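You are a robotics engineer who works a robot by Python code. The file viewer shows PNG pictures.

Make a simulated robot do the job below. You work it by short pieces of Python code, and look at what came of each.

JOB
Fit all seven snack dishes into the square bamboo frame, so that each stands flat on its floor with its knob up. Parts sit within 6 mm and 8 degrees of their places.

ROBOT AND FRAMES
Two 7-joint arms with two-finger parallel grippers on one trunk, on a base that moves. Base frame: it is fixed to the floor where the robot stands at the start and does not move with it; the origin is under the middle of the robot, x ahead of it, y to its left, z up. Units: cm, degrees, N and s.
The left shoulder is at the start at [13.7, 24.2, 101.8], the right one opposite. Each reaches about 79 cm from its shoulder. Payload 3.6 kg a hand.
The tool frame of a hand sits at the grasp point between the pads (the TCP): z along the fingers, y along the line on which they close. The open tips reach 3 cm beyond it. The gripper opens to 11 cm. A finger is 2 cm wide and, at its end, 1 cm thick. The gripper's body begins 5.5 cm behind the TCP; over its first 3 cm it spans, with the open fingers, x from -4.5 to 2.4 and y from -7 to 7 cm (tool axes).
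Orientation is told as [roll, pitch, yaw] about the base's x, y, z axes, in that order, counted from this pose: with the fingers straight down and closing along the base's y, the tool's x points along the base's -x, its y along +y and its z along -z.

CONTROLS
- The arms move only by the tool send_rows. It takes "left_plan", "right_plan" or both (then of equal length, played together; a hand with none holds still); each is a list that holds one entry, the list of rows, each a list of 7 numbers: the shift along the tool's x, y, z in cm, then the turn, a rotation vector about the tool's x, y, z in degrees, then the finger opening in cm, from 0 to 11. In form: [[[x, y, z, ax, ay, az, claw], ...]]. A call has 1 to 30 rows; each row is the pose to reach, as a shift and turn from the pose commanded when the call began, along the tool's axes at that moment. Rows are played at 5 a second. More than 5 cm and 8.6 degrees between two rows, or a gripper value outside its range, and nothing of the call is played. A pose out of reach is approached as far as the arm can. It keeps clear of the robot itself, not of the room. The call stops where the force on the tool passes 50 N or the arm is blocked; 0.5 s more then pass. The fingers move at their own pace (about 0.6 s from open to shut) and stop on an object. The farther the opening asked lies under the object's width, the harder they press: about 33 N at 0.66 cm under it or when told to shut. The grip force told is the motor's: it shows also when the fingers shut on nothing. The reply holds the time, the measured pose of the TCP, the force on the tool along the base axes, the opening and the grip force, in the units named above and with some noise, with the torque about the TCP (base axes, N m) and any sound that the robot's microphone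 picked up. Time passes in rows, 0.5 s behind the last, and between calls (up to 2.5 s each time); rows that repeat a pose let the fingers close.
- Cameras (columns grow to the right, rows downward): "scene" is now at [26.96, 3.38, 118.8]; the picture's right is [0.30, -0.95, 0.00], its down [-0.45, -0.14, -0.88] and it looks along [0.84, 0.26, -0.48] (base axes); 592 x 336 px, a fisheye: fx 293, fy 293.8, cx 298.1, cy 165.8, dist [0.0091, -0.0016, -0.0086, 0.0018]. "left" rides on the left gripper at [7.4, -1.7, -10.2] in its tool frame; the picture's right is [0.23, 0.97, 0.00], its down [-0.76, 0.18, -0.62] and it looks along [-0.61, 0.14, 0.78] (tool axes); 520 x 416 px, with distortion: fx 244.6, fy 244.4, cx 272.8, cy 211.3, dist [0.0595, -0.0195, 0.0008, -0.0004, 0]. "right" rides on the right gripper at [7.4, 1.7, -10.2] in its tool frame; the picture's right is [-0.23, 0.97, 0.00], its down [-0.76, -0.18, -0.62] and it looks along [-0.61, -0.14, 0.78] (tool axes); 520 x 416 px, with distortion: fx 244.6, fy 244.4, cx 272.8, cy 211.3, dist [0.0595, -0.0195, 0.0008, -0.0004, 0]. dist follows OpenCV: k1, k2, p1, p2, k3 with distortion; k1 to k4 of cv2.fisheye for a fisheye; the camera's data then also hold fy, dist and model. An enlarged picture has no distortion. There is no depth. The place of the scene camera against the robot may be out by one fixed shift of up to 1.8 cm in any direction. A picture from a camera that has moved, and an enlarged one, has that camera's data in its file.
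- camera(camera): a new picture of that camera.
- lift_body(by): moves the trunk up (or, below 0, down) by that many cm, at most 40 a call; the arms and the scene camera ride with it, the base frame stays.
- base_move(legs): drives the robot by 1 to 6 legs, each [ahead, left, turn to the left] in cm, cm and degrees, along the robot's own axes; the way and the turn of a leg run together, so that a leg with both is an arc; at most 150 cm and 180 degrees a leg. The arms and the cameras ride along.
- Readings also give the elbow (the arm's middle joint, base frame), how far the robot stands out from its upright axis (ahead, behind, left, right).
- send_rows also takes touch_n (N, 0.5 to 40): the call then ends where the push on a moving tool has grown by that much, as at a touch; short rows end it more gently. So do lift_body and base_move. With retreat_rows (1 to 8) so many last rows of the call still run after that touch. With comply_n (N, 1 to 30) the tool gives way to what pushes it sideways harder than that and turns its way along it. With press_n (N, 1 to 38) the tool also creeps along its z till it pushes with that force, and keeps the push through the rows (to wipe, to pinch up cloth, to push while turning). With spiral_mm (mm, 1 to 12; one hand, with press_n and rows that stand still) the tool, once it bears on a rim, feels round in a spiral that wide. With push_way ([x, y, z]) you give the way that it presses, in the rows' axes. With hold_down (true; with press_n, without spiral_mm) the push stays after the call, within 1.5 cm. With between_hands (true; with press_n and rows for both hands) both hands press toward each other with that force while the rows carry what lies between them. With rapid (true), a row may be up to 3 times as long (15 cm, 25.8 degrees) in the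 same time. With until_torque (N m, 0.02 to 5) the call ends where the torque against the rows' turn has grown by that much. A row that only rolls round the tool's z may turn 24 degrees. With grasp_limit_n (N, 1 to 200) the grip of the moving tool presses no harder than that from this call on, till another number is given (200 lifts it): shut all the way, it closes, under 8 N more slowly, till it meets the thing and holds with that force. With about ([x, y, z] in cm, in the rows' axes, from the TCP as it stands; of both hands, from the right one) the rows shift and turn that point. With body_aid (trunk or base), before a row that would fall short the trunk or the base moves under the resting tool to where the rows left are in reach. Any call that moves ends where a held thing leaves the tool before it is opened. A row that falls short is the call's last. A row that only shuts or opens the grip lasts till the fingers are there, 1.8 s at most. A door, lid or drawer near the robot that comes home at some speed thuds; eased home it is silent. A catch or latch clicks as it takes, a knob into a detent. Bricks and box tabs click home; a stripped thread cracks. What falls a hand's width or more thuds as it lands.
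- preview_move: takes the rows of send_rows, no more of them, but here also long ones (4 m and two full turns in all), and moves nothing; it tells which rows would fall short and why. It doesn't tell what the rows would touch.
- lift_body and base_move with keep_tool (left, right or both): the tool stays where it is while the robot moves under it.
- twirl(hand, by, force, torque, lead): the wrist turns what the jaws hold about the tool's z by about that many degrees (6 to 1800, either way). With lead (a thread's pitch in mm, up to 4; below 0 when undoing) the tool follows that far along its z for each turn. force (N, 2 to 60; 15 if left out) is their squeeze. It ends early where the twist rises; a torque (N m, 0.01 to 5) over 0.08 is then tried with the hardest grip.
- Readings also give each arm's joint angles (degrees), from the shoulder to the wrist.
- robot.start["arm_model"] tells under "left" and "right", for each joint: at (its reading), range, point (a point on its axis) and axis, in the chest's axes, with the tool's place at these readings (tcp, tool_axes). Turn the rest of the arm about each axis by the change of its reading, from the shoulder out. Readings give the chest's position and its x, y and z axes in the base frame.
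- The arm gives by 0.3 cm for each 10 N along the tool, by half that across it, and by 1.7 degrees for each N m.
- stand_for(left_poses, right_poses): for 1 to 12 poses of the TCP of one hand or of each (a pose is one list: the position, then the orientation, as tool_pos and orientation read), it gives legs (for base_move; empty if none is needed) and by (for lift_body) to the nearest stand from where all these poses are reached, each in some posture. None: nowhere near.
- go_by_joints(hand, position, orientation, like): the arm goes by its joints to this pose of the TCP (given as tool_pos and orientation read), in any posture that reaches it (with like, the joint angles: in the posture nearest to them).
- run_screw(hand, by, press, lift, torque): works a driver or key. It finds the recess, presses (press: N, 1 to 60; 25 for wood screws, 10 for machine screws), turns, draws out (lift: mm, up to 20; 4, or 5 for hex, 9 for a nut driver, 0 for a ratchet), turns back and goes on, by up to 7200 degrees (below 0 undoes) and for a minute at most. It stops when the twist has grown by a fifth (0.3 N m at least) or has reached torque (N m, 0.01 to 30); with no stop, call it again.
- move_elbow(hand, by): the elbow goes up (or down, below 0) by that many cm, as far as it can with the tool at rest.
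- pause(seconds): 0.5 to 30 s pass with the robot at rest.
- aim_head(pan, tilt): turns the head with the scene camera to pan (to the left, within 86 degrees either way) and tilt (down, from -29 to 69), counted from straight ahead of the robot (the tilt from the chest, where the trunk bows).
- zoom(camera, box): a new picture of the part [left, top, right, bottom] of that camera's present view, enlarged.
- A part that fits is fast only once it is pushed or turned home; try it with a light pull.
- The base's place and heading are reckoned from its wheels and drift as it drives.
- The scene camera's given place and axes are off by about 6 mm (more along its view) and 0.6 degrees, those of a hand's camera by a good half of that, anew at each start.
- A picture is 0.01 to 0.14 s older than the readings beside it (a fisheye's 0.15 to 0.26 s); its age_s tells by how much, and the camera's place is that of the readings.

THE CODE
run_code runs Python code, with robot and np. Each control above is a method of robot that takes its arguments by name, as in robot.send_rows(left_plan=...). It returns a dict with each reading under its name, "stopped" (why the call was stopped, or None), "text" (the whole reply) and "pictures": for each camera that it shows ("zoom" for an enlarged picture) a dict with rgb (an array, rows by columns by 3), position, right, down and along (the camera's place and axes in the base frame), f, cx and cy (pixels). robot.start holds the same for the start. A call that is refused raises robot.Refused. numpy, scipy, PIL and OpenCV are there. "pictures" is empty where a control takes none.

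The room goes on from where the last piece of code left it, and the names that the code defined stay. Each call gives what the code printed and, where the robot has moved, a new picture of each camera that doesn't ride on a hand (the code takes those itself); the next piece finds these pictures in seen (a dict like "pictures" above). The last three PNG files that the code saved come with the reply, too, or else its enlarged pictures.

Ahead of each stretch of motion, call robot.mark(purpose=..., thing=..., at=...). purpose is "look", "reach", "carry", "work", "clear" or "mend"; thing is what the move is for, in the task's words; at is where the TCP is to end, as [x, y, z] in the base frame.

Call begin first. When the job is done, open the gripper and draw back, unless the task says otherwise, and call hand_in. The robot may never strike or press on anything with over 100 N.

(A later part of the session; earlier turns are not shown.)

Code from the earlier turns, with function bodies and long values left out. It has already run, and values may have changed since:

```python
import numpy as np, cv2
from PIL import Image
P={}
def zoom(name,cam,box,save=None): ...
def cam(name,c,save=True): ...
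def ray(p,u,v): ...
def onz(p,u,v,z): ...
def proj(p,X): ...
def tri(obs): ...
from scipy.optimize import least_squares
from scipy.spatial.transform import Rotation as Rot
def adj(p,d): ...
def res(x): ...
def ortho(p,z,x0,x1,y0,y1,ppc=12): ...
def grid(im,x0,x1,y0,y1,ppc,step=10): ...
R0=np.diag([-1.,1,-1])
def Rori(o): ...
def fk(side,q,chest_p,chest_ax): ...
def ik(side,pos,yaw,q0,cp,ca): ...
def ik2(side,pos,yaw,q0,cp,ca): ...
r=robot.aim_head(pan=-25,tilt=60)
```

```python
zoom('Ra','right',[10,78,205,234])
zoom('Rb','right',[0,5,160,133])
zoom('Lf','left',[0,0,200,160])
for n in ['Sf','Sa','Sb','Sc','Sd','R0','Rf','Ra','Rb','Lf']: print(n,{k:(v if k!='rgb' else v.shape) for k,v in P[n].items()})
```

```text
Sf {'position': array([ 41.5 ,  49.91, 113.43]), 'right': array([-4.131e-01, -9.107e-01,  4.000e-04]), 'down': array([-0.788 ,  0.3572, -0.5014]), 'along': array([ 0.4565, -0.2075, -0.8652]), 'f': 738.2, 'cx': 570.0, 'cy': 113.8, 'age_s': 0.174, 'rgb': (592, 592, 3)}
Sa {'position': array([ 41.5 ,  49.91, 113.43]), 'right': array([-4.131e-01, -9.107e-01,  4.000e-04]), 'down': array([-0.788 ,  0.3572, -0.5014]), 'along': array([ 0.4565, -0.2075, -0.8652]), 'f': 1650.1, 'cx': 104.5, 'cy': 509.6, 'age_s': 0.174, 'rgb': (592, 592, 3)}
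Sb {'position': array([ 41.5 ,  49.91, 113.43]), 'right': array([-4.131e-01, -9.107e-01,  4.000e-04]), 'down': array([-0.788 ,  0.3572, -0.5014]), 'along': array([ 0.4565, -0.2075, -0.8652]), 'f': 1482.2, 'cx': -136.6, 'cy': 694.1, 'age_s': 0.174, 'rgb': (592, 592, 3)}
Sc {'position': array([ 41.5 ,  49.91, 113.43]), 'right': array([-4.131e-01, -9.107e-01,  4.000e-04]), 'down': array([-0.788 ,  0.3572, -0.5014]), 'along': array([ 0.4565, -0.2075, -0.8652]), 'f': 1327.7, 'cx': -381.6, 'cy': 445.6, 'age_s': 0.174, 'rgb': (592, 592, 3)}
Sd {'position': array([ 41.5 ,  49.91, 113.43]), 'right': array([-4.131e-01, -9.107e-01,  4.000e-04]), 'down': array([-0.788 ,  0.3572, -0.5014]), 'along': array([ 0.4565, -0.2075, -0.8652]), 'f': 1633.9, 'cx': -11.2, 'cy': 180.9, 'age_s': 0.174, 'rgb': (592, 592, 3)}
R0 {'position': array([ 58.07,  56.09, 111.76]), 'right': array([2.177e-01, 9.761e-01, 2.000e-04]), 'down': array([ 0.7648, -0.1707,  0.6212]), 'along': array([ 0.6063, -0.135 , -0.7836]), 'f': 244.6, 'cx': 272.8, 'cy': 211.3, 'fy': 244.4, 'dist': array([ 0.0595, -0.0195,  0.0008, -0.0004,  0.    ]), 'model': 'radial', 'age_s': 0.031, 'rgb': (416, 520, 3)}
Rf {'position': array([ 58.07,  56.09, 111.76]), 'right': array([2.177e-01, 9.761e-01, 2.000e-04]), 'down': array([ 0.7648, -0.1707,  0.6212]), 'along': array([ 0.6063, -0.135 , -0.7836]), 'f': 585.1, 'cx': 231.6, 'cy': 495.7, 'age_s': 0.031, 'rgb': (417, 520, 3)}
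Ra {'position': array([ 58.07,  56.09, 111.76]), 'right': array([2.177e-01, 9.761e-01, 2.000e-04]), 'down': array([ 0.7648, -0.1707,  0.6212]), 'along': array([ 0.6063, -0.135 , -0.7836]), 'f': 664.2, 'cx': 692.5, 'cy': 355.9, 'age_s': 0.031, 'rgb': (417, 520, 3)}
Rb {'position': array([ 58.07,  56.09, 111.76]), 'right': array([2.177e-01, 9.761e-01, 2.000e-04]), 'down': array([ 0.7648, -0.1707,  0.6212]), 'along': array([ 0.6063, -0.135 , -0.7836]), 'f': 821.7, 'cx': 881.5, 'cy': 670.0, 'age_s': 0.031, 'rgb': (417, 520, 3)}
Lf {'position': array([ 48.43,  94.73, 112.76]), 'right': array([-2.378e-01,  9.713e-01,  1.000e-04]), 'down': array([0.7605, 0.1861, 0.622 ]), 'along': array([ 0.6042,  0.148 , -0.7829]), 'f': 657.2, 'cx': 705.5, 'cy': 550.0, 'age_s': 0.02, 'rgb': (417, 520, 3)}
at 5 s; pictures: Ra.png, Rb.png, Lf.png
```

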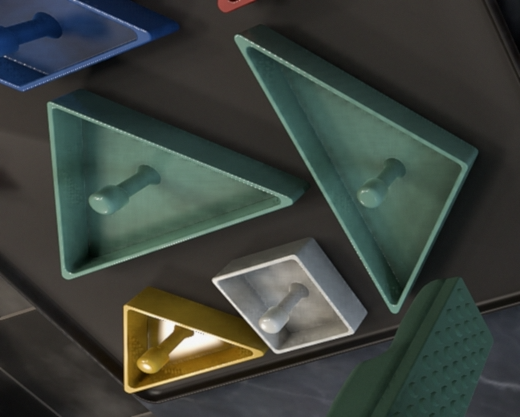

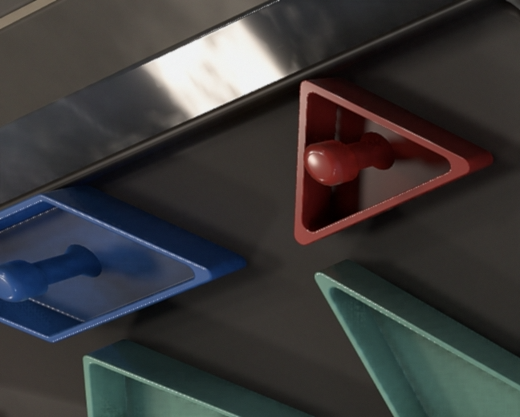

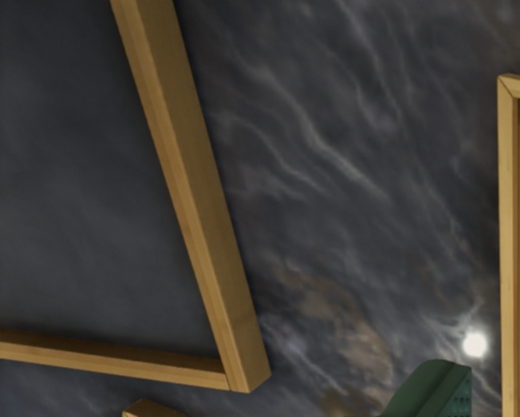

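```python
def adjc(p,d):
    # correction in the camera's own axes
    q=dict(p); A=np.stack([p['right'],p['down'],p['along']],1)
    U,_,Vt=np.linalg.svd(A); A=U@Vt
    q['position']=np.array(p['position'])+A@d[:3]
    B=A@Rot.from_rotvec(np.radians(d[3:])).as_matrix()
    q['right'],q['down'],q['along']=B.T
    return q
ob={'fFR':[('Sf',411,53),('Rf',183,347)],'fFL':[('Sf',111,179),('Rf',473,262),('Lf',226,374)],'fFRo':[('Sf',418,35),('Rf',171,367)],'fFLo':[('Sf',89,174),('Rf',493,274),('Lf',250,392)],
'fNR':[('Sf',546,305)],'fNL':[('Sf',194,496)],
'g1a':[('Sa',78,358),('Ra',471,167)],'g1b':[('Sa',226,73),('Ra',395,313)],'g1c':[('Sa',490,492),('Ra',235,36),('Rb',316,275)],
'g2a':[('Sb',512,534),('Ra',48,104),('Rb',84,357)],'g2b':[('Sb',138,455),('Ra',291,202)],'g2c':[('Sb',526,273),('Ra',64,278)],
'wa':[('Sb',45,258),('Ra',354,334)],'wb':[('Sb',186,203),('Ra',274,352)],'wc':[('Sb',283,308),('Ra',212,278)],'wd':[('Sb',136,369),('Ra',295,254)],
'ya':[('Sb',434,244),('Ra',124,306)],'yb':[('Sb',207,200),('Ra',264,353)],'yc':[('Sb',449,100),('Ra',126,392)],
'r1a':[('Sd',368,385),('Rb',302,81)],'r1b':[('Sd',148,333),('Rb',468,165)],'r1c':[('Sd',392,197),('Rb',298,243)],
'ba':[('Sc',46,408),('Rb',211,275)],'bb':[('Sc',232,309),('Rb',51,341)],'bc':[('Sc',220,452),('Rb',43,195)],'bd':[('Sc',401,348)],
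'r2b':[('Sc',338,147)],'r2c':[('Sc',495,291)],
'g1k':[('Sa',244,256),('Ra',367,199)],'g2k':[('Sb',426,384),('Ra',98,204)],'r1k':[('Sd',322,272),('Rb',319,165)]}
names=list(ob)
X0=np.array([onz(P[ob[n][0][0]],*ob[n][0][1:],71.5) for n in names])
def res(x):
    D={'S':x[0:6],'L':x[6:12],'R':x[12:18]}; X=x[20:].reshape(-1,3); r=[]
    for nm,Xi in zip(names,X):
        for n,u,v in ob[nm]: r+=list((proj(adjc(P[n],D[n[0]]),Xi)[0]-[u,v])/1.5)
        if nm[0]=='f': r.append((Xi[2]-x[18])/.02)
        elif nm[-1]!='k': r.append((Xi[2]-x[19])/.02)
    r+=list(x[0:3]/1.2)+list(x[3:6]/0.4)+list(x[6:9]/.25)+list(x[9:12]/.25)+list(x[12:15]/.25)+list(x[15:18]/.25)
    return np.array(r)
s=least_squares(res,np.r_[np.zeros(18),71.5,71.5,X0.ravel()])
print(s.x[:18].reshape(3,6).round(2),s.x[18:20], s.cost)
XP=dict(zip(names,s.x[20:].reshape(-1,3)))
for n in names: print(n,XP[n].round(2))
for a,b in [('fFR','fFL'),('fFL','fNL'),('fNL','fNR'),('fNR','fFR'),('fFR','fNL'),('fFL','fNR'),('g1b','g1c'),('g2b','g2c'),('wa','wb'),('wb','wc')]: print(a,b,np.linalg.norm(XP[a]-XP[b]).round(2))
DS,DL,DR=s.x[0:6],s.x[6:12],s.x[12:18]; zf0,zr0=s.x[18:20]
zoom('St','scene',[280,40,480,220])
Image.fromarray(grid(ortho(adjc(P['St'],DS),zr0,50,88,-2,44,22),50,88,-2,44,22,5)).save('o.png')
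```

```text
[[-1.3  -1.18 -0.83  0.37  0.03 -0.  ]
 [ 0.02  0.01  0.02 -0.01  0.02 -0.  ]
 [-0.08 -0.07  0.01  0.16 -0.   -0.01]] [72.43857792 72.23518819] 14.042335737491127
fFR [74.31 48.72 72.44]
fFL [72.81 68.87 72.44]
fFRo [75.6  47.63 72.44]
fFLo [73.81 70.13 72.44]
fNR [54.15 47.08 72.44]
fNL [52.57 67.31 72.44]
g1a [70.79 38.98 72.23]
g1b [79.9  29.16 72.23]
g1c [61.13 29.65 72.24]
g2a [61.9  16.73 72.23]
g2b [70.49 27.03 72.24]
g2c [72.2   8.28 72.24]
wa [80.89 25.39 72.23]
wb [81.25 18.59 72.24]
wc [74.53 18.2  72.24]
wd [74.11 25.02 72.24]
ya [75.08 10.65 72.24]
yb [81.09 17.72 72.23]
yc [82.16  4.82 72.24]
r1a [54.86 33.52 72.24]
r1b [58.84 38.41 72.24]
r1c [59.84 29.68 72.23]
ba [60.15 25.08 72.24]
bb [61.   15.79 72.24]
bc [55.91 20.33 72.23]
bd [56.8  10.97 72.24]
r2b [66.13  6.27 72.24]
r2c [57.42  5.66 72.24]
g1k [70.54 33.37 74.72]
g2k [67.28 17.65 74.97]
r1k [57.51 34.01 74.91]
fFR fFL 20.2
fFL fNL 20.29
fNL fNR 20.3
fNR fFR 20.23
fFR fNL 28.6
fFL fNR 28.68
g1b g1c 18.78
g2b g2c 18.83
wa wb 6.81
wb wc 6.73
at 5 s; pictures: St.png, o.png
```

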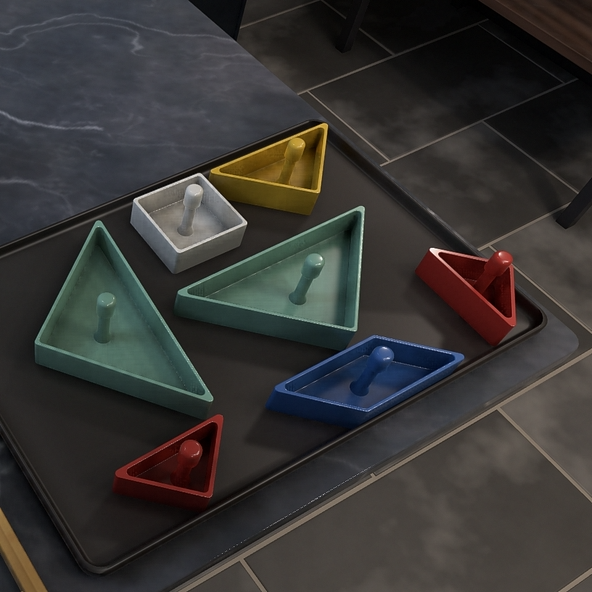

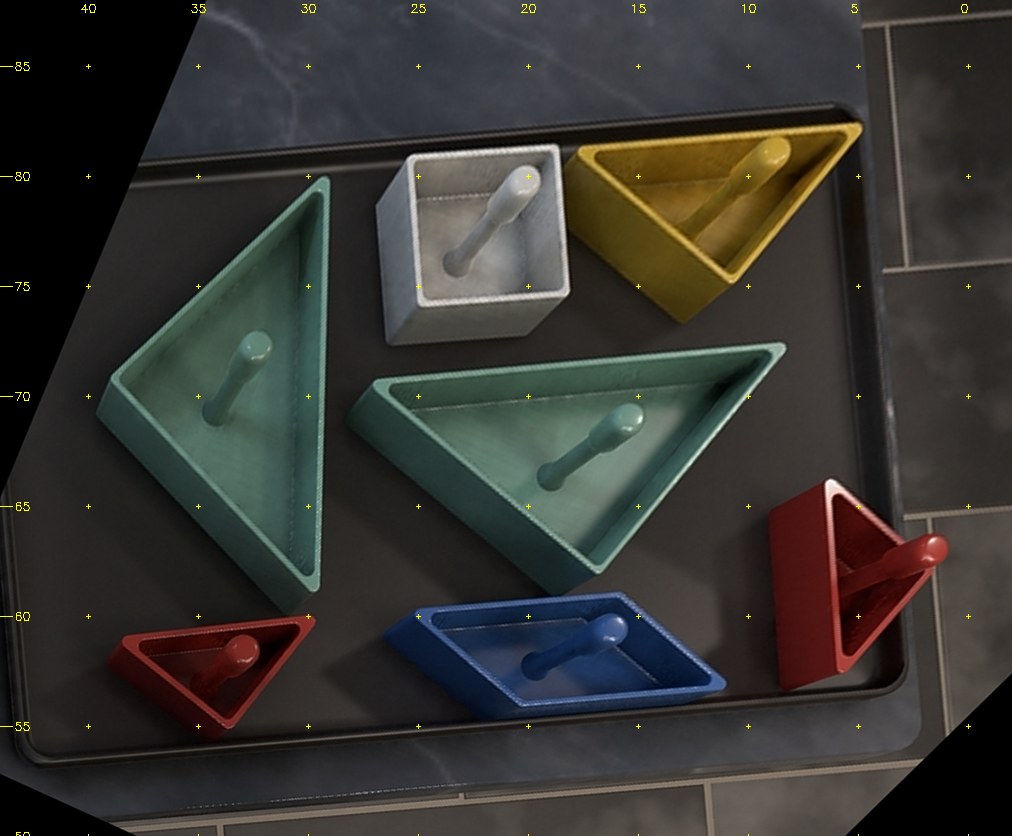

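```python
src=r'''
import numpy as np, cv2
from PIL import Image
from scipy.optimize import least_squares
from scipy.ndimage import map_coordinates, gaussian_filter1d
from scipy.spatial.transform import Rotation as Rot
KIND={'g1':'L','g2':'L','y':'M','r1':'S','r2':'S','w':'Q','b':'P'}
def rz(a):
    a=np.radians(a);return np.array([[np.cos(a),-np.sin(a),0],[np.sin(a),np.cos(a),0],[0,0,1]])
def planes(kind,V):
    # outward normals (ccw) and distances from the knob axis
    if kind in 'LMS': ang=[0,135,225]; d=[V['d'+kind]]*3
    elif kind=='Q': ang=[0,90,180,270]; d=[V['dQ']]*4
    elif kind=='P': ang=[0,135,180,315]; d=[V['dP1'],V['dP2']]*2
    elif kind=='F': ang=[0,90,180,270]; d=[V['W']/2+V['tF']]*4
    a=np.radians(ang); return np.stack([np.cos(a),np.sin(a)],1),np.array(d,float)
def verts(n,d):
    return np.array([np.linalg.solve(n[[i-1,i]],d[[i-1,i]]) for i in range(len(d))])
def okind(key): return 'F' if key[0]=='F' else KIND[key.split('@')[0]]
def opose(key,V):
    z=V.get(key+'.z',0)
    if key[0]=='F': z+=V['zF']
    elif '@t' in key: z+=V['zT']
    elif '@p' in key: z+=V['zP']
    R=Rot.from_rotvec(np.radians([V.get(key+'.rx',0),V.get(key+'.ry',0),0])).as_matrix()@rz(V[key+'.a'])
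    return R,np.array([V[key+'.x'],V[key+'.y'],z])
def adjc(p,d):
    q=dict(p); A=np.stack([p['right'],p['down'],p['along']],1)
    U,_,Vt=np.linalg.svd(A); A=U@Vt
    q['position']=np.array(p['position'])+A@d[:3]
    B=A@Rot.from_rotvec(np.radians(d[3:])).as_matrix()
    q['right'],q['down'],q['along']=B.T
    return q
def camof(p,V):
    d=np.array([V.get('c%s.%d'%(p['cam'],i),0)+V.get('s%s.%d'%(p['shot'],i),0) for i in range(6)])
    return adjc(p,d)
def epts(key,V,C,typ,idx,t):
    # typ 0 outer top, 1 inner top, 2 outer bottom, 3 inner bottom(frame), 4 knob side, 5 knob top arc
    k=okind(key); n,d=planes(k,V); R,o=opose(key,V); c=R.T@(C-o)
    F=k=='F'; w=V['tF'] if F else V['w']; h=V['hF'] if F else V['h']; rho=V['rF'] if F else V['rho']
    out=np.zeros((len(t),3)); tan=np.zeros((len(t),3)); vis=np.ones(len(t),bool); sil=np.zeros(len(t),bool)
    for ty in np.unique(typ):
        m=typ==ty; i=idx[m]; tt=t[m][:,None]
        if ty>=4:
            kr=V['kr']; kh=V['kh']; ke=V['ke']
            ko=np.array([V.get('ko'+k,0),0,0]); cc=c-ko
            az=np.arctan2(cc[1],cc[0]); dist=max(np.hypot(cc[0],cc[1]),kr*1.01)
            if ty==4:
                a=az+(2*i-1)*np.arccos(kr/dist)
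                out[m]=ko+np.stack([kr*np.cos(a),kr*np.sin(a),kh-0.5-0.7*tt[:,0]],1); tan[m]=[0,0,1]
            else:
                a=az+np.pi+(tt[:,0]-.5)*2.6; e=np.stack([np.cos(a),np.sin(a),0*a],1)
                X=e*(kr-ke)+[0,0,kh-ke]; T=np.stack([-np.sin(a),np.cos(a),0*a],1)
                N=np.cross(T,X-cc); N/=np.linalg.norm(N,axis=1)[:,None]; N*=np.sign((N*(e+[0,0,1])).sum(1))[:,None]
                out[m]=ko+X+ke*N; tan[m]=T
            sil[m]=True; continue
        n3=np.c_[n[i],np.zeros(len(i))]
        if ty==0: dd=d-rho; z=-rho; A=n3; B=np.array([0,0,1.]); r=rho
        if ty==1: dd=d-w+rho; z=-rho; A=-n3; B=np.array([0,0,1.]); r=rho
        if ty==2: dd=d-rho; z=-h+rho; A=n3; B=np.array([0,0,-1.]); r=rho
        if ty==3: dd=d-w; z=-V['dF']; A=-n3; B=np.array([0,0,1.]); r=0
        v=verts(n,dd); a=v[i]; b=v[(i+1)%len(d)]
        X=np.c_[a+(b-a)*tt,np.full(len(i),z)]; T=np.c_[b-a,np.zeros(len(i))]; T/=np.linalg.norm(T,axis=1)[:,None]
        vw=c-X; vw/=np.linalg.norm(vw,axis=1)[:,None]; fa=(vw*A).sum(1); fb=vw@B
        s=(fa>0)!=(fb>0)
        N=np.cross(T,vw); N/=np.linalg.norm(N,axis=1)[:,None]; N*=np.sign((N*(A+B)).sum(1))[:,None]
        out[m]=X+r*np.where(s[:,None],N,(A+B)*0.7071); tan[m]=T; sil[m]=s
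        vis[m]=(fa>0.12) if ty>=2 else ((fa<0)|(fa>0.12))
    return out@R.T+o,tan@R.T,vis,sil
def hit_prism(C,X,R,o,n,d,z0,z1,eps=0.25):
    c=R.T@(C-o); x=(X-o)@R; D=x-c; L=np.linalg.norm(D,axis=1)
    N=np.r_[np.c_[n,np.zeros(len(d))],[[0,0,1],[0,0,-1]]]; dd=np.r_[d,z1,-z0]
    den=D@N.T; num=dd-N@c; tt=num/np.where(abs(den)<1e-9,1e-9,den)
    lo=np.where(den<0,tt,0).max(1); hi=np.minimum(np.where(den>0,tt,9).min(1),1-eps/L)
    return lo<hi
def occluded(p,V,C,X,key,typ):
    oc=np.zeros(len(X),bool); a=np.radians(np.arange(8)*45); n8=np.c_[np.cos(a),np.sin(a)]; n4=n8[::2]
    for k2 in p['objs']:
        R,o=opose(k2,V); k=okind(k2); n,d=planes(k,V)
        if k!='F':
            hk=hit_prism(C,X,R,o,n8,np.full(8,V['kr']+.15),-2,V['kh']+.1)
            oc|=hk&((typ<4)|(k2!=key))
            if k2!=key: oc|=hit_prism(C,X,R,o,n,d+.03,-V['h'],0.0)&(typ<4)
        elif k2!=key:
            for i in range(4):
                dd=d.copy(); dd[(i+2)%4]=-V['W']/2
                oc|=hit_prism(C,X,R,o,n,dd,-V['hF'],0)
    return oc
def measure(p,V,proj,keys=None,rng_cm=0.2,step=0.35):
    q=camof(p,V); C=q['position']; O=[]
    if 'lab' not in p: p['lab']=cv2.GaussianBlur(np.sqrt(p['rgb'].astype(np.float32)+8)*16,(0,0),0.7)
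    im=p['lab']; H,Wd=im.shape[:2]
    for key in (keys or p['objs']):
        if key not in p['objs']: continue
        k=okind(key); n,d=planes(k,V); typ=[];idx=[];t=[]
        for ty in ([0,1,2,3] if k=='F' else [0,1,2]):
            if ty==2 and '@p' in key: continue
            v=verts(n,d-((V['tF'] if k=='F' else V['w']) if ty in(1,3) else 0))
            for i in range(len(d)):
                L=np.linalg.norm(v[(i+1)%len(d)]-v[i]); s=np.arange(0.9,L-0.9,step*(1.5 if k=='F' else 1))/L
                typ+=[ty]*len(s); idx+=[i]*len(s); t+=list(s)
        if k!='F':
            typ+=[4]*6+[5]*9; idx+=[0,0,0,1,1,1]+[0]*9; t+=[0,.5,1]*2+list(np.linspace(0,1,9))
        typ=np.array(typ);idx=np.array(idx);t=np.array(t)
        X,T,vis,sil=epts(key,V,C,typ,idx,t)
        dep=(X-C)@q['along']; vis&=dep>2
        vis&=~occluded(p,V,C,X,key,typ)
        uv=proj(q,X); tv=proj(q,X+0.05*T)-uv; tv/=np.linalg.norm(tv,axis=1)[:,None]+1e-9; nv=np.c_[-tv[:,1],tv[:,0]]
        vis&=(uv[:,0]>5)&(uv[:,0]<Wd-6)&(uv[:,1]>5)&(uv[:,1]<H-6)&(np.linalg.norm(X-C,axis=1)<2.0*dep)
        if p.get('mask') is not None:
            ui=np.clip(uv,0,[Wd-1,H-1]).astype(int); vis&=p['mask'][ui[:,1],ui[:,0]]==0
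        keep=[];mu=[];wt=[]
        for j in np.where(vis)[0]:
            ppc=q['f']/dep[j]; r=max(2.5,rng_cm*ppc); s=np.arange(-r-2,r+2.01,0.25)
            al=np.linspace(-1,1,5)*(0.12*ppc if typ[j]<4 else 1)
            g=uv[j][None,None]+s[:,None,None]*nv[j]+al[None,:,None]*tv[j]
            pr=cv2.remap(im,g[...,0].astype(np.float32),g[...,1].astype(np.float32),cv2.INTER_LINEAR,borderMode=cv2.BORDER_REPLICATE).mean(1)
            gr=np.linalg.norm(gaussian_filter1d(pr,3,axis=0,order=1),axis=1)*4
            pk=np.where((gr[1:-1]>gr[:-2])&(gr[1:-1]>=gr[2:])&(abs(s[1:-1])<=r)&(gr[1:-1]>3))[0]+1
            if not len(pk): continue
            b=pk[np.argmax(gr[pk]*np.exp(-0.5*(s[pk]/(0.7*r))**2))]
            ds=0.25*0.5*(gr[b-1]-gr[b+1])/(gr[b-1]-2*gr[b]+gr[b+1]-1e-9)
            keep.append(j); mu.append(uv[j]+(s[b]+ds)*nv[j])
            sg=np.hypot(0.4,ppc*(0.015 if sil[j] and typ[j]!=2 else 0.04)); wt.append(min(1,gr[b]/10)/sg)
        if len(keep)>3: O.append(dict(p=p,key=key,typ=typ[keep],idx=idx[keep],t=t[keep],uv=np.array(mu),nv=nv[keep],w=np.array(wt)))
    return O
def ores(o,V,proj):
    q=camof(o['p'],V); X=epts(o['key'],V,q['position'],o['typ'],o['idx'],o['t'])[0]
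    return ((proj(q,X)-o['uv'])*o['nv']).sum(1)*o['w']
def deps(o):
    key=o['key'];k=okind(key);p=o['p']
    s=[key+'.'+a for a in('x','y','z','a','rx','ry')]+['c%s.%d'%(p['cam'],i) for i in range(6)]+['s%s.%d'%(p['shot'],i) for i in range(6)]
    if k=='F': s+=['W','tF','hF','rF','dF','zF']
    else: s+=['d'+k,'ko'+k,'w','h','rho','kr','kh','ke']+(['dP1','dP2'] if k=='P' else [])+(['zT'] if '@t' in key else [])+(['zP'] if '@p' in key else [])
    return s
def solve(O,V,PR,free,proj,iters=4):
    free=[f for f in free if any(f in deps(o) for o in O)]
    ix={f:i for i,f in enumerate(free)}
    for it in range(iters):
        Hs=np.zeros((len(free),)*2); g=np.zeros(len(free)); allr=[]
        for o in O:
            r=ores(o,V,proj); fs=[f for f in deps(o) if f in ix]; allr.append(r)
            if not fs: continue
            J=[]
            for f in fs:
                v=V[f]; V[f]=v+1e-4; J.append((ores(o,V,proj)-r)/1e-4); V[f]=v
            J=np.array(J).T; w=0.15/(1+(r/1.5)**2); w[abs(J).max(1)>1500]=0; ii=[ix[f] for f in fs]
            Hs[np.ix_(ii,ii)]+=J.T@(J*w[:,None]); g[ii]+=J.T@(r*w)
        for f,i in ix.items():
            m,s=PR.get(f,(V[f],3)); Hs[i,i]+=1/s**2; g[i]+=(V[f]-m)/s**2
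        dx=-np.linalg.solve(Hs,g)
        for f,i in ix.items(): V[f]+=dx[i]
    sd=dict(zip(free,np.sqrt(np.diag(np.linalg.inv(Hs)))))
    return sd,np.median(abs(np.concatenate(allr)))
def overlay(p,V,proj,O=None,sc=2):
    im=cv2.resize(p['rgb'],None,fx=sc,fy=sc,interpolation=cv2.INTER_CUBIC); q=camof(p,V)
    for o in (O or []):
        if o['p'] is not p: continue
        X=epts(o['key'],V,q['position'],o['typ'],o['idx'],o['t'])[0]
        for a,b in zip(proj(q,X),o['uv']):
            cv2.circle(im,tuple(np.round(((b+.5)*sc-.5)*16).astype(int).tolist()),24,(255,0,255),-1,cv2.LINE_AA,4)
            cv2.circle(im,tuple(np.round(((a+.5)*sc-.5)*16).astype(int).tolist()),16,(255,255,0),-1,cv2.LINE_AA,4)
    return im
'''
open('fit.py','w').write(src); exec(src)
V=dict(dL=4.07,dM=2.88,dS=2.03,dQ=3.47,dP1=2.45,dP2=3.47,W=20.2,tF=1.2,hF=2.6,dF=2.0,rF=.08,w=.3,h=2.3,rho=.08,kr=.7,kh=2.8,ke=.4,zF=zf0,zT=zr0,zP=72.7,koL=0,koM=0,koS=0)
PR={k:(v,0.5) for k,v in V.items()}
for k in('rF','rho'):PR[k]=(.08,.04)
PR['ke']=(.4,.1)
for k in('zF','zT','zP'):PR[k]=(V[k],3)
for c,D,sg in(('S',DS,(1.2,.4)),('R',DR,(.25,.25)),('L',DL,(.25,.25))):
    for i in range(6): V['c%s.%d'%(c,i)]=D[i]; PR['c%s.%d'%(c,i)]=(0,sg[i//3])
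def setpose(key,x,y,a): V[key+'.x']=x;V[key+'.y']=y;V[key+'.a']=a
setpose('F',63.46,58.0,4.5);setpose('g1@t',70.6,33.37,-91.5);setpose('g2@t',67.4,17.3,5.2);setpose('y@t',78.9,11.0,4.7);setpose('w@t',77.7,21.8,3.3)
setpose('r1@t',57.5,33.85,6.5);setpose('r2@t',61.9,4.1,86);setpose('b@t',58.46,18.04,5.3)
def reg(name,camn,shot,objs,mask=None):
    p=P[name]; p['cam']=camn;p['shot']=shot;p['objs']=list(objs);p['name']=name;p['mask']=mask
    for i in range(6):
        k='s%s.%d'%(shot,i)
        if k not in V: V[k]=0.;PR[k]=(0,0.04 if i<3 else 0.06)
STATE={k:k+'@t' for k in KIND}; STATE['F']='F'
for n in ['Sf','Sa','Sb','Sc','Sd']: reg(n,'S','S0',STATE.values())
for n in ['Rf','Ra','Rb']: reg(n,'R','R0',STATE.values())
reg('Lf','L','L0',STATE.values())
for n,b in {'Sf1':[120,145,220,245],'Sf2':[190,128,290,228],'Sf3':[210,185,310,285],'Sf4':[130,215,230,315]}.items():
    zoom(n,'scene',b); reg(n,'S','S0',STATE.values())
import time
t0=time.time()
PICS=['Sf','Sa','Sb','Sc','Sd','Rf','Ra','Rb','Lf','Sf1','Sf2','Sf3','Sf4']
for rg in(0.25,0.15,0.1):
    O=sum([measure(P[n],V,proj,rng_cm=rg) for n in PICS],[])
    sd,med=solve(O,V,PR,list(V),proj,3); print(rg,med,time.time()-t0)
def show(keys): print('  '.join('%s=%.3f(%.3f)'%(k,V[k],sd.get(k,0)) for k in keys))
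show([k for k in V if k[0]!='s'])
for n in('Sb','Sf','Ra'): Image.fromarray(overlay(P[n],V,proj,O)).save('ov_'+n+'.png')
```

```text
0.25 0.265908270485288 1.6292011737823486
0.15 0.23679077394130887 3.1903812885284424
0.1 0.23304081034653296 4.745509147644043
dL=4.101(0.039)  dM=2.876(0.028)  dS=2.003(0.020)  dQ=3.493(0.034)  dP1=2.438(0.025)  dP2=3.493(0.035)  W=20.339(0.187)  tF=1.200(0.018)  hF=2.856(0.046)  dF=1.794(0.028)  rF=0.074(0.029)  w=0.274(0.011)  h=2.538(0.030)  rho=0.030(0.022)  kr=0.708(0.009)  kh=2.480(0.054)  ke=0.383(0.076)  zF=72.370(0.384)  zT=72.271(0.387)  zP=72.700(0.000)  koL=-0.010(0.013)  koM=0.009(0.021)  koS=0.011(0.012)  cS.0=-1.235(0.274)  cS.1=-1.122(0.204)  cS.2=-0.983(0.250)  cS.3=0.421(0.073)  cS.4=0.111(0.114)  cS.5=0.012(0.158)  cR.0=-0.058(0.216)  cR.1=0.030(0.200)  cR.2=-0.110(0.224)  cR.3=0.182(0.087)  cR.4=-0.077(0.123)  cR.5=-0.027(0.144)  cL.0=0.002(0.238)  cL.1=-0.091(0.201)  cL.2=0.140(0.226)  cL.3=-0.033(0.188)  cL.4=0.064(0.198)  cL.5=-0.040(0.173)  F.x=63.480(0.216)  F.y=57.896(0.218)  F.a=4.744(0.172)  g1@t.x=70.562(0.256)  g1@t.y=33.161(0.367)  g1@t.a=-91.528(0.177)  g2@t.x=67.446(0.262)  g2@t.y=17.111(0.498)  g2@t.a=5.197(0.177)  y@t.x=78.975(0.327)  y@t.y=10.789(0.556)  y@t.a=4.816(0.206)  w@t.x=77.683(0.306)  w@t.y=21.596(0.463)  w@t.a=4.181(0.260)  r1@t.x=57.475(0.221)  r1@t.y=33.729(0.360)  r1@t.a=6.362(0.228)  r2@t.x=61.838(0.270)  r2@t.y=3.978(0.612)  r2@t.a=88.776(0.520)  b@t.x=58.379(0.242)  b@t.y=17.876(0.490)  b@t.a=4.683(0.213)
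at 5 s; pictures: ov_Sb.png, ov_Sf.png, ov_Ra.png
```

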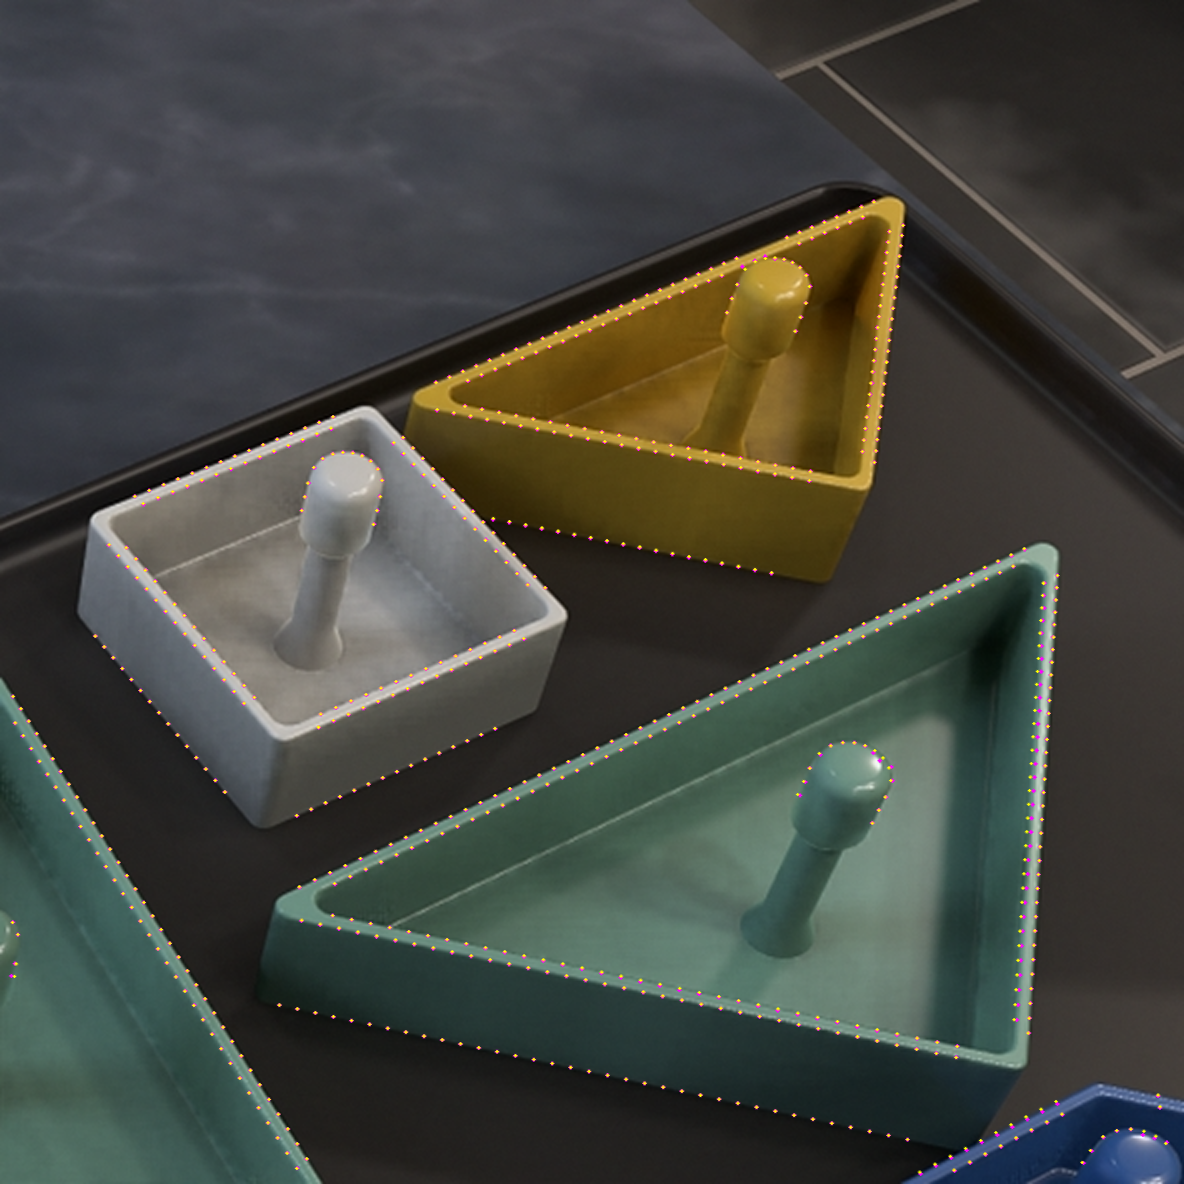

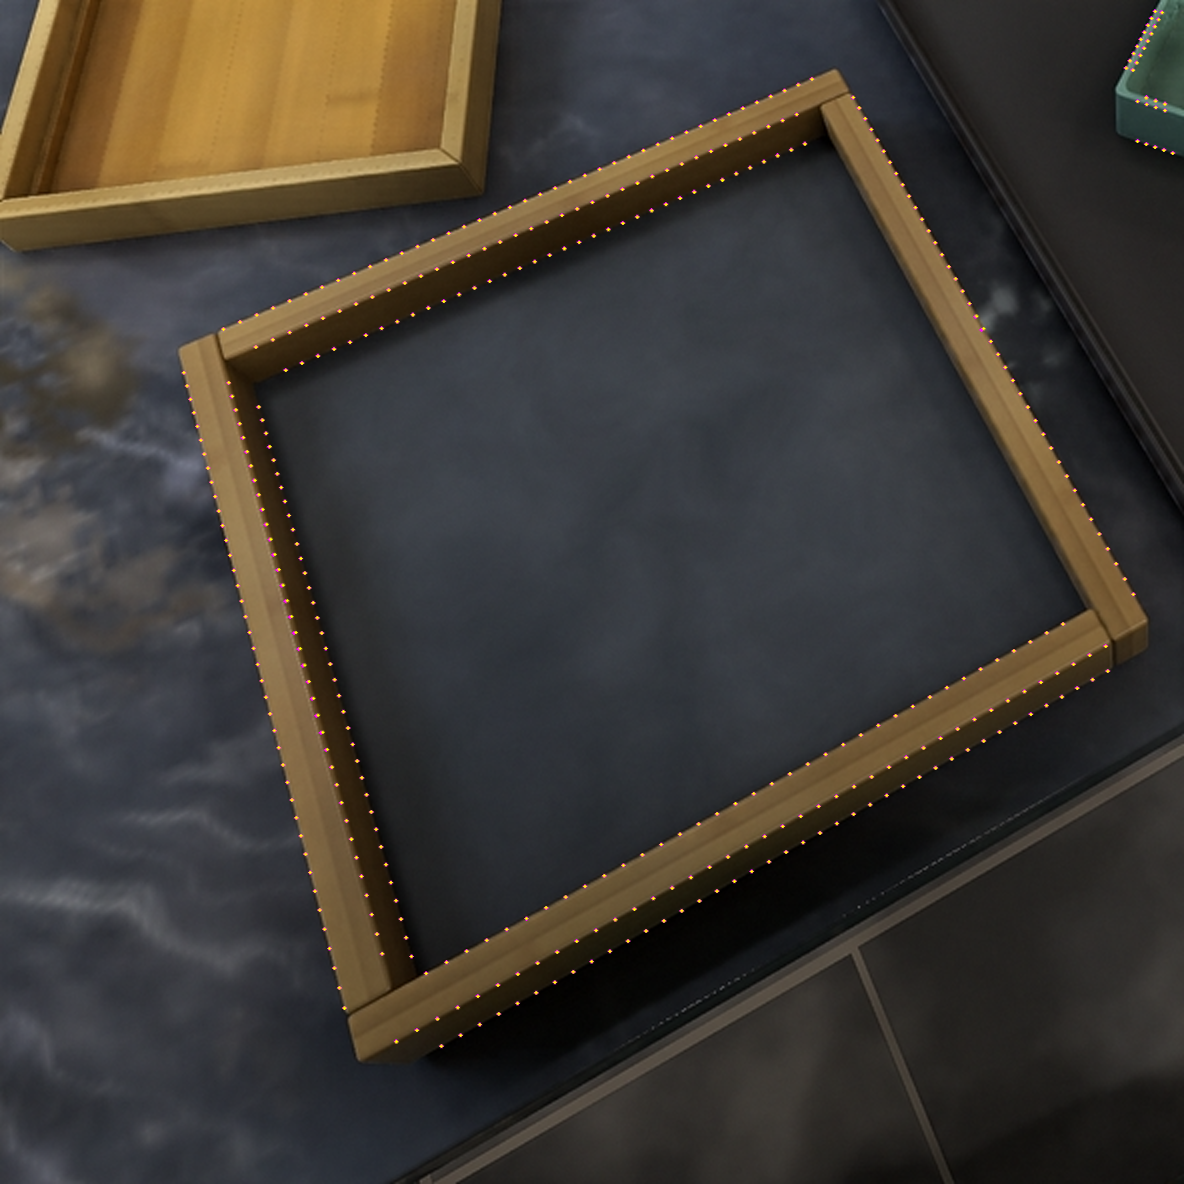

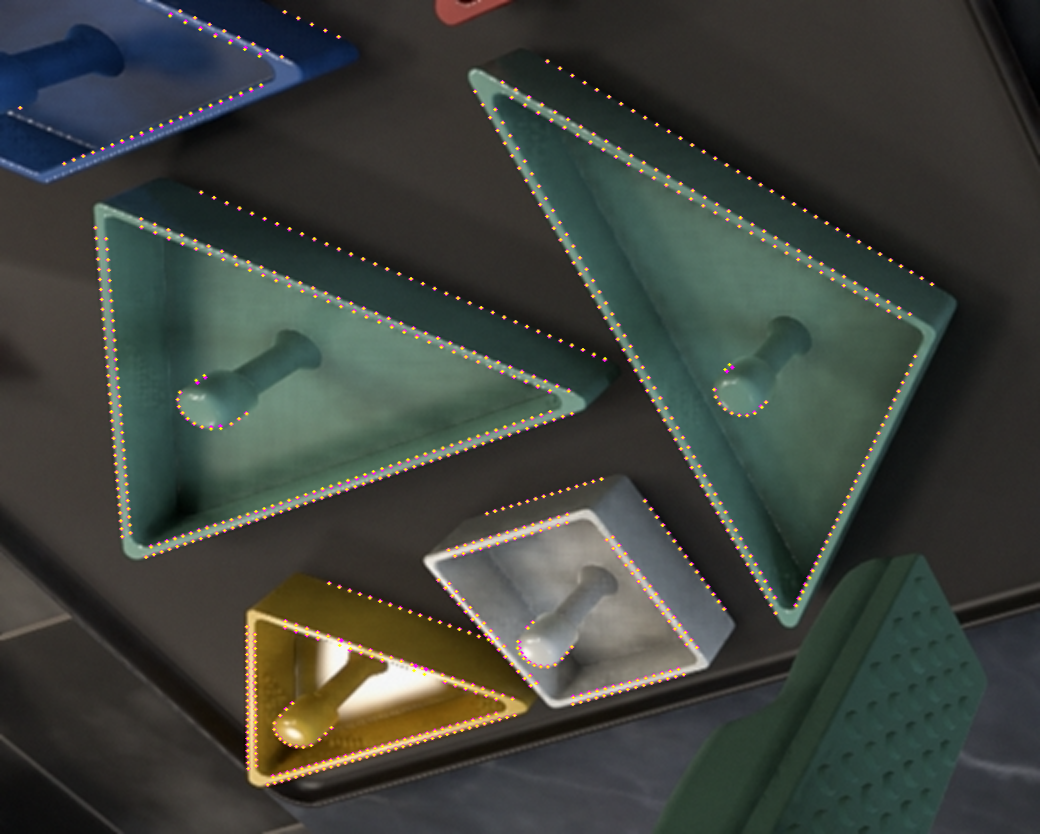

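```python
for i in range(3):
    r=robot.camera(camera='right'); print([ (k,v) for k,v in r.items() if k not in('pictures',)][:6], r['pictures']['right']['position'], r['pictures']['right']['along'])
def rows_for(poses,p0,Rc):
    out=[]
    for p,R,g in poses:
        out.append([float(v) for v in np.r_[Rc.T@(p-p0),np.degrees(Rot.from_matrix(Rc.T@R).as_rotvec()),g]])
    return out
def smooth_path(way,rad=2.5):
    way=[np.array(w,float) for w in way]; pts=[way[0]]
    for i in range(1,len(way)-1):
        a,b,c=way[i-1],way[i],way[i+1]; la=np.linalg.norm(a-b); lc=np.linalg.norm(c-b)
        ri=rad[i-1] if isinstance(rad,(list,tuple)) else rad
        s=b+(a-b)/la*min(ri,la*(1 if i==1 else .5)); e=b+(c-b)/lc*min(ri,lc*(1 if i==len(way)-2 else .5))
        pts+=[(1-t)**2*s+2*t*(1-t)*b+t*t*e for t in np.linspace(0,1,15)]
    pts.append(way[-1]); pts=np.array(pts); s=np.r_[0,np.cumsum(np.linalg.norm(np.diff(pts,axis=0),axis=1)+1e-9)]
    return pts,s
def traj(p0,Rs,way,Re,g0,g1,vmax=4.0,wmax=7.5,rad=2.5,rot=(0,1),gr=(0,.8),nmin=3):
    pts,s=smooth_path([p0]+list(way),rad); L=s[-1]; rv=Rot.from_matrix(Re@Rs.T).as_rotvec()
    for n in range(nmin,31):
        t=(np.arange(n)+.5)/n; v=np.minimum(1,np.minimum(t,1-t)/0.28); f=np.cumsum(v)/v.sum()
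        fr=np.clip((f-rot[0])/(rot[1]-rot[0]),0,1)
        if np.diff(np.r_[0,f]).max()*L<=vmax and np.diff(np.r_[0,fr]).max()*np.degrees(np.linalg.norm(rv))<=wmax: break
    fg=np.clip((f-gr[0])/(gr[1]-gr[0]),0,1)
    return [(np.array([np.interp(f[i]*L,s,pts[:,k]) for k in range(3)]),Rot.from_rotvec(rv*fr[i]).as_matrix()@Rs,g0+(g1-g0)*fg[i]) for i in range(n)]
pc=np.array([65.49,54.37,101.73]); Rc=Rori([-0.05,0.15,0.5])
tg=np.array([V['g1@t.x'],V['g1@t.y'],79.5])
T=traj(pc,Rc,[tg+[0,0,5],tg],Rori([0,0,-20]),11,4,rad=5)
print(len(T)); print(robot.preview_move(right_plan=[rows_for(T,pc,Rc)])['text'])
```

```text
[('stopped', None), ('text', 'taken'), ('taken', '')] [ 58.07  56.09 111.76] [ 0.6063 -0.135  -0.7836]
[('stopped', None), ('text', 'taken'), ('taken', '')] [ 58.07  56.09 111.76] [ 0.6063 -0.135  -0.7836]
[('stopped', None), ('text', 'taken'), ('taken', '')] [ 58.07  56.09 111.76] [ 0.6063 -0.135  -0.7836]
12
every row is in reach
at 5 s; pictures: scene
```

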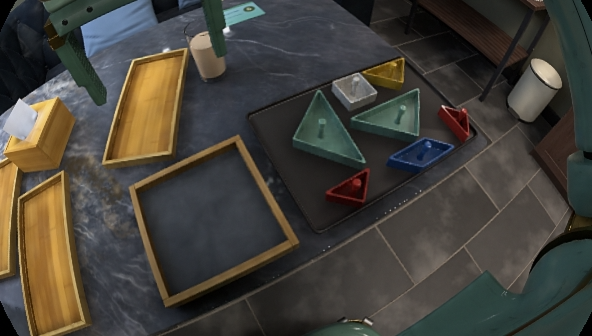

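```python
LOG=[]
def brief(r):
    print('t',r['time_s'],'stopped:',r['stopped'],'pos',r['right_tool_pos'],'ori',r['right_orientation'],'F',r['right_force'],'M',r['right_torque'],'grip',r['right_grip_width'],r['right_grip_force'],'q',r['right_joint angles'],'chest',r['chest position'])
    known=('time_s','left_','right_tool','right_ori','right_force:','right_torque','right_grip','right_joint','right_elbow','trunk travel','robot x','stands out','chest','head pan')
    for l in r['text'].split('\n'):
        if not l.startswith(known): print('   >>',l)
def yaw_of(R): return Rot.from_matrix(R@R0).as_euler('xyz',degrees=True)
def play(T,**kw):
    global pc,Rc,gc,last
    r=robot.send_rows(right_plan=[rows_for(T,pc,Rc)],**kw)
    pc,Rc,gc=T[-1]; last=r; LOG.append((pc.copy(),Rc.copy(),r))
    print('cmd',pc.round(2),yaw_of(Rc).round(1)); brief(r)
    if r['stopped']: pc=np.array(r['right_tool_pos']); Rc=Rori(r['right_orientation'])
    return r
robot.mark(purpose='reach',thing='large green triangle dish',at=tg.tolist())
r=play(T); print(r['pictures'].keys())
cam('R1','right'); print({k:v for k,v in P['R1'].items() if k!='rgb'})
zoom('S1a','scene',[270,70,380,180]); print({k:v for k,v in P['S1a'].items() if k!='rgb'})
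```

```text
cmd [70.56 33.16 79.5 ] [  0.   0. -20.]
t 8.0 stopped: None pos [70.68, 33.16, 79.42] ori [0.0, -0.1, -19.9] F [-0.6, 0.1, 0.0] M [0.0, 0.01, 0.0] grip 4.0 0.0 q [122.2, 44.2, -112.7, 111.0, -112.0, 88.2, -121.0] chest [29.93, 53.13, 102.48]
   >> right joints allow a turn about the tool's z of: [320.0, -50.0]
dict_keys([])
{'position': array([64.19, 37.4 , 89.47]), 'right': array([0.5447, 0.8386, 0.0013]), 'down': array([ 0.6533, -0.4253,  0.6262]), 'along': array([ 0.5257, -0.3403, -0.7797]), 'f': 244.6, 'cx': 272.8, 'cy': 211.3, 'fy': 244.4, 'dist': array([ 0.0595, -0.0195,  0.0008, -0.0004,  0.    ]), 'model': 'radial', 'age_s': 0.038}
{'position': array([ 41.5 ,  49.9 , 113.43]), 'right': array([-4.132e-01, -9.106e-01,  3.000e-04]), 'down': array([-0.788 ,  0.3574, -0.5013]), 'along': array([ 0.4564, -0.2074, -0.8653]), 'f': 1490.5, 'cx': 148.3, 'cy': 517.6, 'age_s': 0.18}
at 8 s; pictures: scene, R1.png, S1a.png
```

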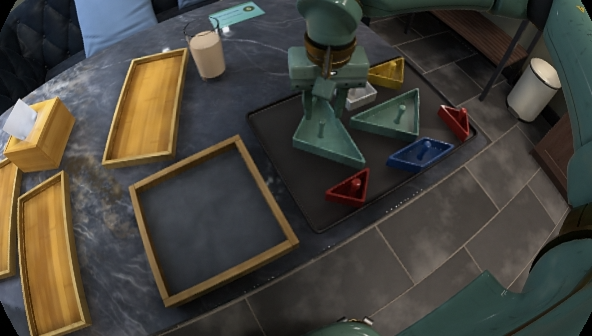

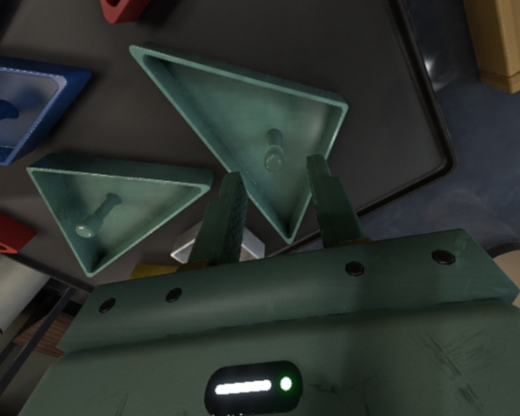

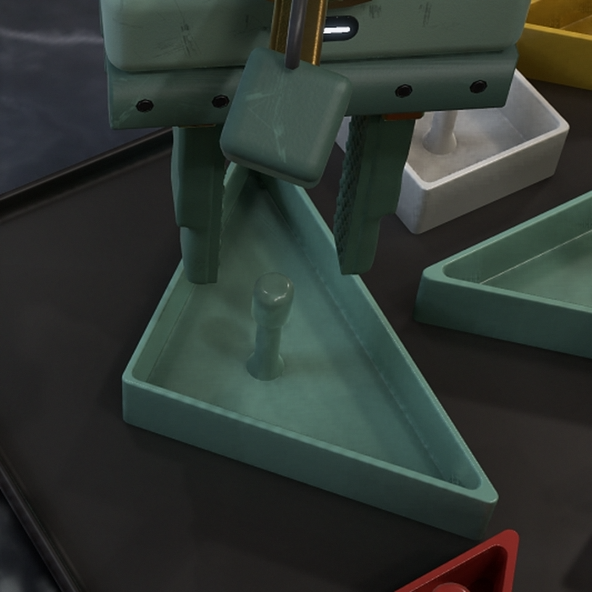

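```python
def toolpose(r): return np.array(r['right_tool_pos']),Rori(r['right_orientation'])
def gmask(p,r):
    tp,R=toolpose(r); g=r['right_grip_width']/2; q=camof(p,V)
    boxes=[((-1.25,1.25),(g-.15,g+1.35),(-1,3.2)),((-1.25,1.25),(-g-1.35,-g+.15),(-1,3.2)),((-1.5,1.5),(g-.15,g+1.9),(-5.5,.9)),((-1.5,1.5),(-g-1.9,-g+.15),(-5.5,.9))]
    if p['cam']=='R': boxes+=[((-4.5,2.6),(y,y+1),(-6.2,-5.2)) for y in np.arange(-7,7)]
    else: boxes+=[((-4.7,2.8),(-6,6),(-14,-5.2)),((4.5,10),(-.8,4.4),(-14,-8.3)),((-5,5),(-5,5),(-30,-12)),((2,8),(0,3),(-17,-11))]
    m=np.zeros(p['rgb'].shape[:2],np.uint8)
    for b in boxes:
        X=np.array([[x,y,z] for x in b[0] for y in b[1] for z in b[2]])@R.T+tp
        qq=q
        if p['cam']=='R' and 'dist' in q and b[2][0]<-6: qq={k:v for k,v in q.items() if k!='dist'}
        uv=proj(qq,X); cv2.fillConvexPoly(m,cv2.convexHull(np.clip(uv,-2e4,2e4).astype(np.int32)),255)
    return m
def zq(name,c,box):
    P[name]=robot.zoom(camera=c,box=[int(round(b)) for b in box])['pictures']['zoom']; return P[name]
def hand_shot(shot,boxes=([0,0,330,264],[190,0,520,264],[170,80,390,256])):
    ns=[]
    for i,b in enumerate(boxes):
        n=shot+'_%d'%i; zq(n,'right',b); reg(n,'R',shot,STATE.values()); P[n]['mask']=gmask(P[n],last); P[n]['r']=last; ns.append(n)
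    return ns
def scene_shot(shot,boxes):
    ns=[]
    for i,b in enumerate(boxes):
        n=shot+'_%d'%i; zq(n,'scene',b); reg(n,'S',shot,STATE.values()); P[n]['mask']=gmask(P[n],last); P[n]['r']=last; ns.append(n)
    return ns
OB={}
def add_and_fit(ns,first=None,rngs=(0.3,0.15,0.1),glob=True):
    global sd
    for n in PICS:
        if n not in OB: OB[n]=measure(P[n],V,proj,rng_cm=0.1)
    for j,rg in enumerate(rngs):
        for n in ns: OB[n]=measure(P[n],V,proj,rng_cm=rg)
        if first is not None and (j<len(rngs)-1 or not glob):
            fr=[k for k in V if any(k.startswith(f+'.') for f in first)]
            sd,med=solve(sum([OB[n] for n in ns],[]),V,PR,fr,proj,3)
        else: sd,med=solve(sum([OB[n] for n in set(PICS+ns)],[]),V,PR,list(V),proj,2)
    for n in ns:
        if n not in PICS: PICS.append(n)
    print('fit med',round(med,2),{n:round(float(np.median(abs(np.concatenate([ores(o,V,proj) for o in OB[n]])))),2) for n in ns if OB[n]})
def ov(n,sc=2):
    im=overlay(P[n],V,proj,OB[n],sc)
    if P[n].get('mask') is not None:
        c,_=cv2.findContours(cv2.resize(P[n]['mask'],None,fx=sc,fy=sc),cv2.RETR_LIST,cv2.CHAIN_APPROX_SIMPLE); cv2.drawContours(im,c,-1,(0,255,255),1)
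    Image.fromarray(im).save('ov_'+n+'.png')
ns=hand_shot('R1'); add_and_fit(ns)
show([k for k in V if k[0]!='s' or k.startswith('sR')])
for n in ns[1:]: ov(n)
reg('S1a','S','S1',STATE.values()); P['S1a']['mask']=gmask(P['S1a'],last); OB['S1a']=measure(P['S1a'],V,proj); ov('S1a')
```

```text
fit med 0.24 {'R1_0': 0.25, 'R1_1': 0.18, 'R1_2': 0.21}
dL=4.066(0.011)  dM=2.851(0.010)  dS=1.986(0.008)  dQ=3.463(0.011)  dP1=2.416(0.011)  dP2=3.467(0.015)  W=20.188(0.047)  tF=1.190(0.014)  hF=2.834(0.037)  dF=1.781(0.023)  rF=0.071(0.028)  w=0.269(0.010)  h=2.516(0.017)  rho=0.025(0.020)  kr=0.700(0.006)  kh=2.466(0.046)  ke=0.373(0.072)  zF=72.636(0.219)  zT=72.566(0.220)  zP=72.700(0.000)  koL=-0.006(0.010)  koM=0.008(0.020)  koS=0.008(0.012)  cS.0=-1.222(0.156)  cS.1=-1.173(0.163)  cS.2=-0.891(0.208)  cS.3=0.425(0.071)  cS.4=0.071(0.102)  cS.5=-0.047(0.139)  cR.0=-0.138(0.155)  cR.1=-0.042(0.171)  cR.2=-0.111(0.202)  cR.3=0.195(0.069)  cR.4=-0.005(0.102)  cR.5=-0.071(0.123)  cL.0=-0.151(0.206)  cL.1=-0.109(0.193)  cL.2=0.066(0.218)  cL.3=0.054(0.180)  cL.4=-0.025(0.184)  cL.5=-0.116(0.154)  F.x=63.394(0.164)  F.y=57.822(0.164)  F.a=4.814(0.147)  g1@t.x=70.436(0.167)  g1@t.y=33.295(0.171)  g1@t.a=-91.455(0.152)  g2@t.x=67.363(0.173)  g2@t.y=17.372(0.176)  g2@t.a=5.259(0.152)  y@t.x=78.806(0.194)  y@t.y=11.117(0.196)  y@t.a=4.878(0.185)  w@t.x=77.512(0.183)  w@t.y=21.833(0.186)  w@t.a=4.270(0.243)  r1@t.x=57.454(0.152)  r1@t.y=33.844(0.157)  r1@t.a=6.409(0.205)  r2@t.x=61.802(0.181)  r2@t.y=4.384(0.184)  r2@t.a=89.300(0.518)  b@t.x=58.370(0.162)  b@t.y=18.125(0.166)  b@t.a=4.699(0.184)  sR0.0=-0.003(0.037)  sR0.1=0.025(0.036)  sR0.2=-0.007(0.039)  sR0.3=-0.011(0.052)  sR0.4=-0.029(0.048)  sR0.5=-0.003(0.046)  sR1.0=-0.001(0.038)  sR1.1=-0.026(0.036)  sR1.2=0.004(0.039)  sR1.3=0.023(0.052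)  sR1.4=0.029(0.049)  sR1.5=-0.001(0.046)
at 8 s; pictures: ov_R1_1.png, ov_R1_2.png, ov_S1a.png
```

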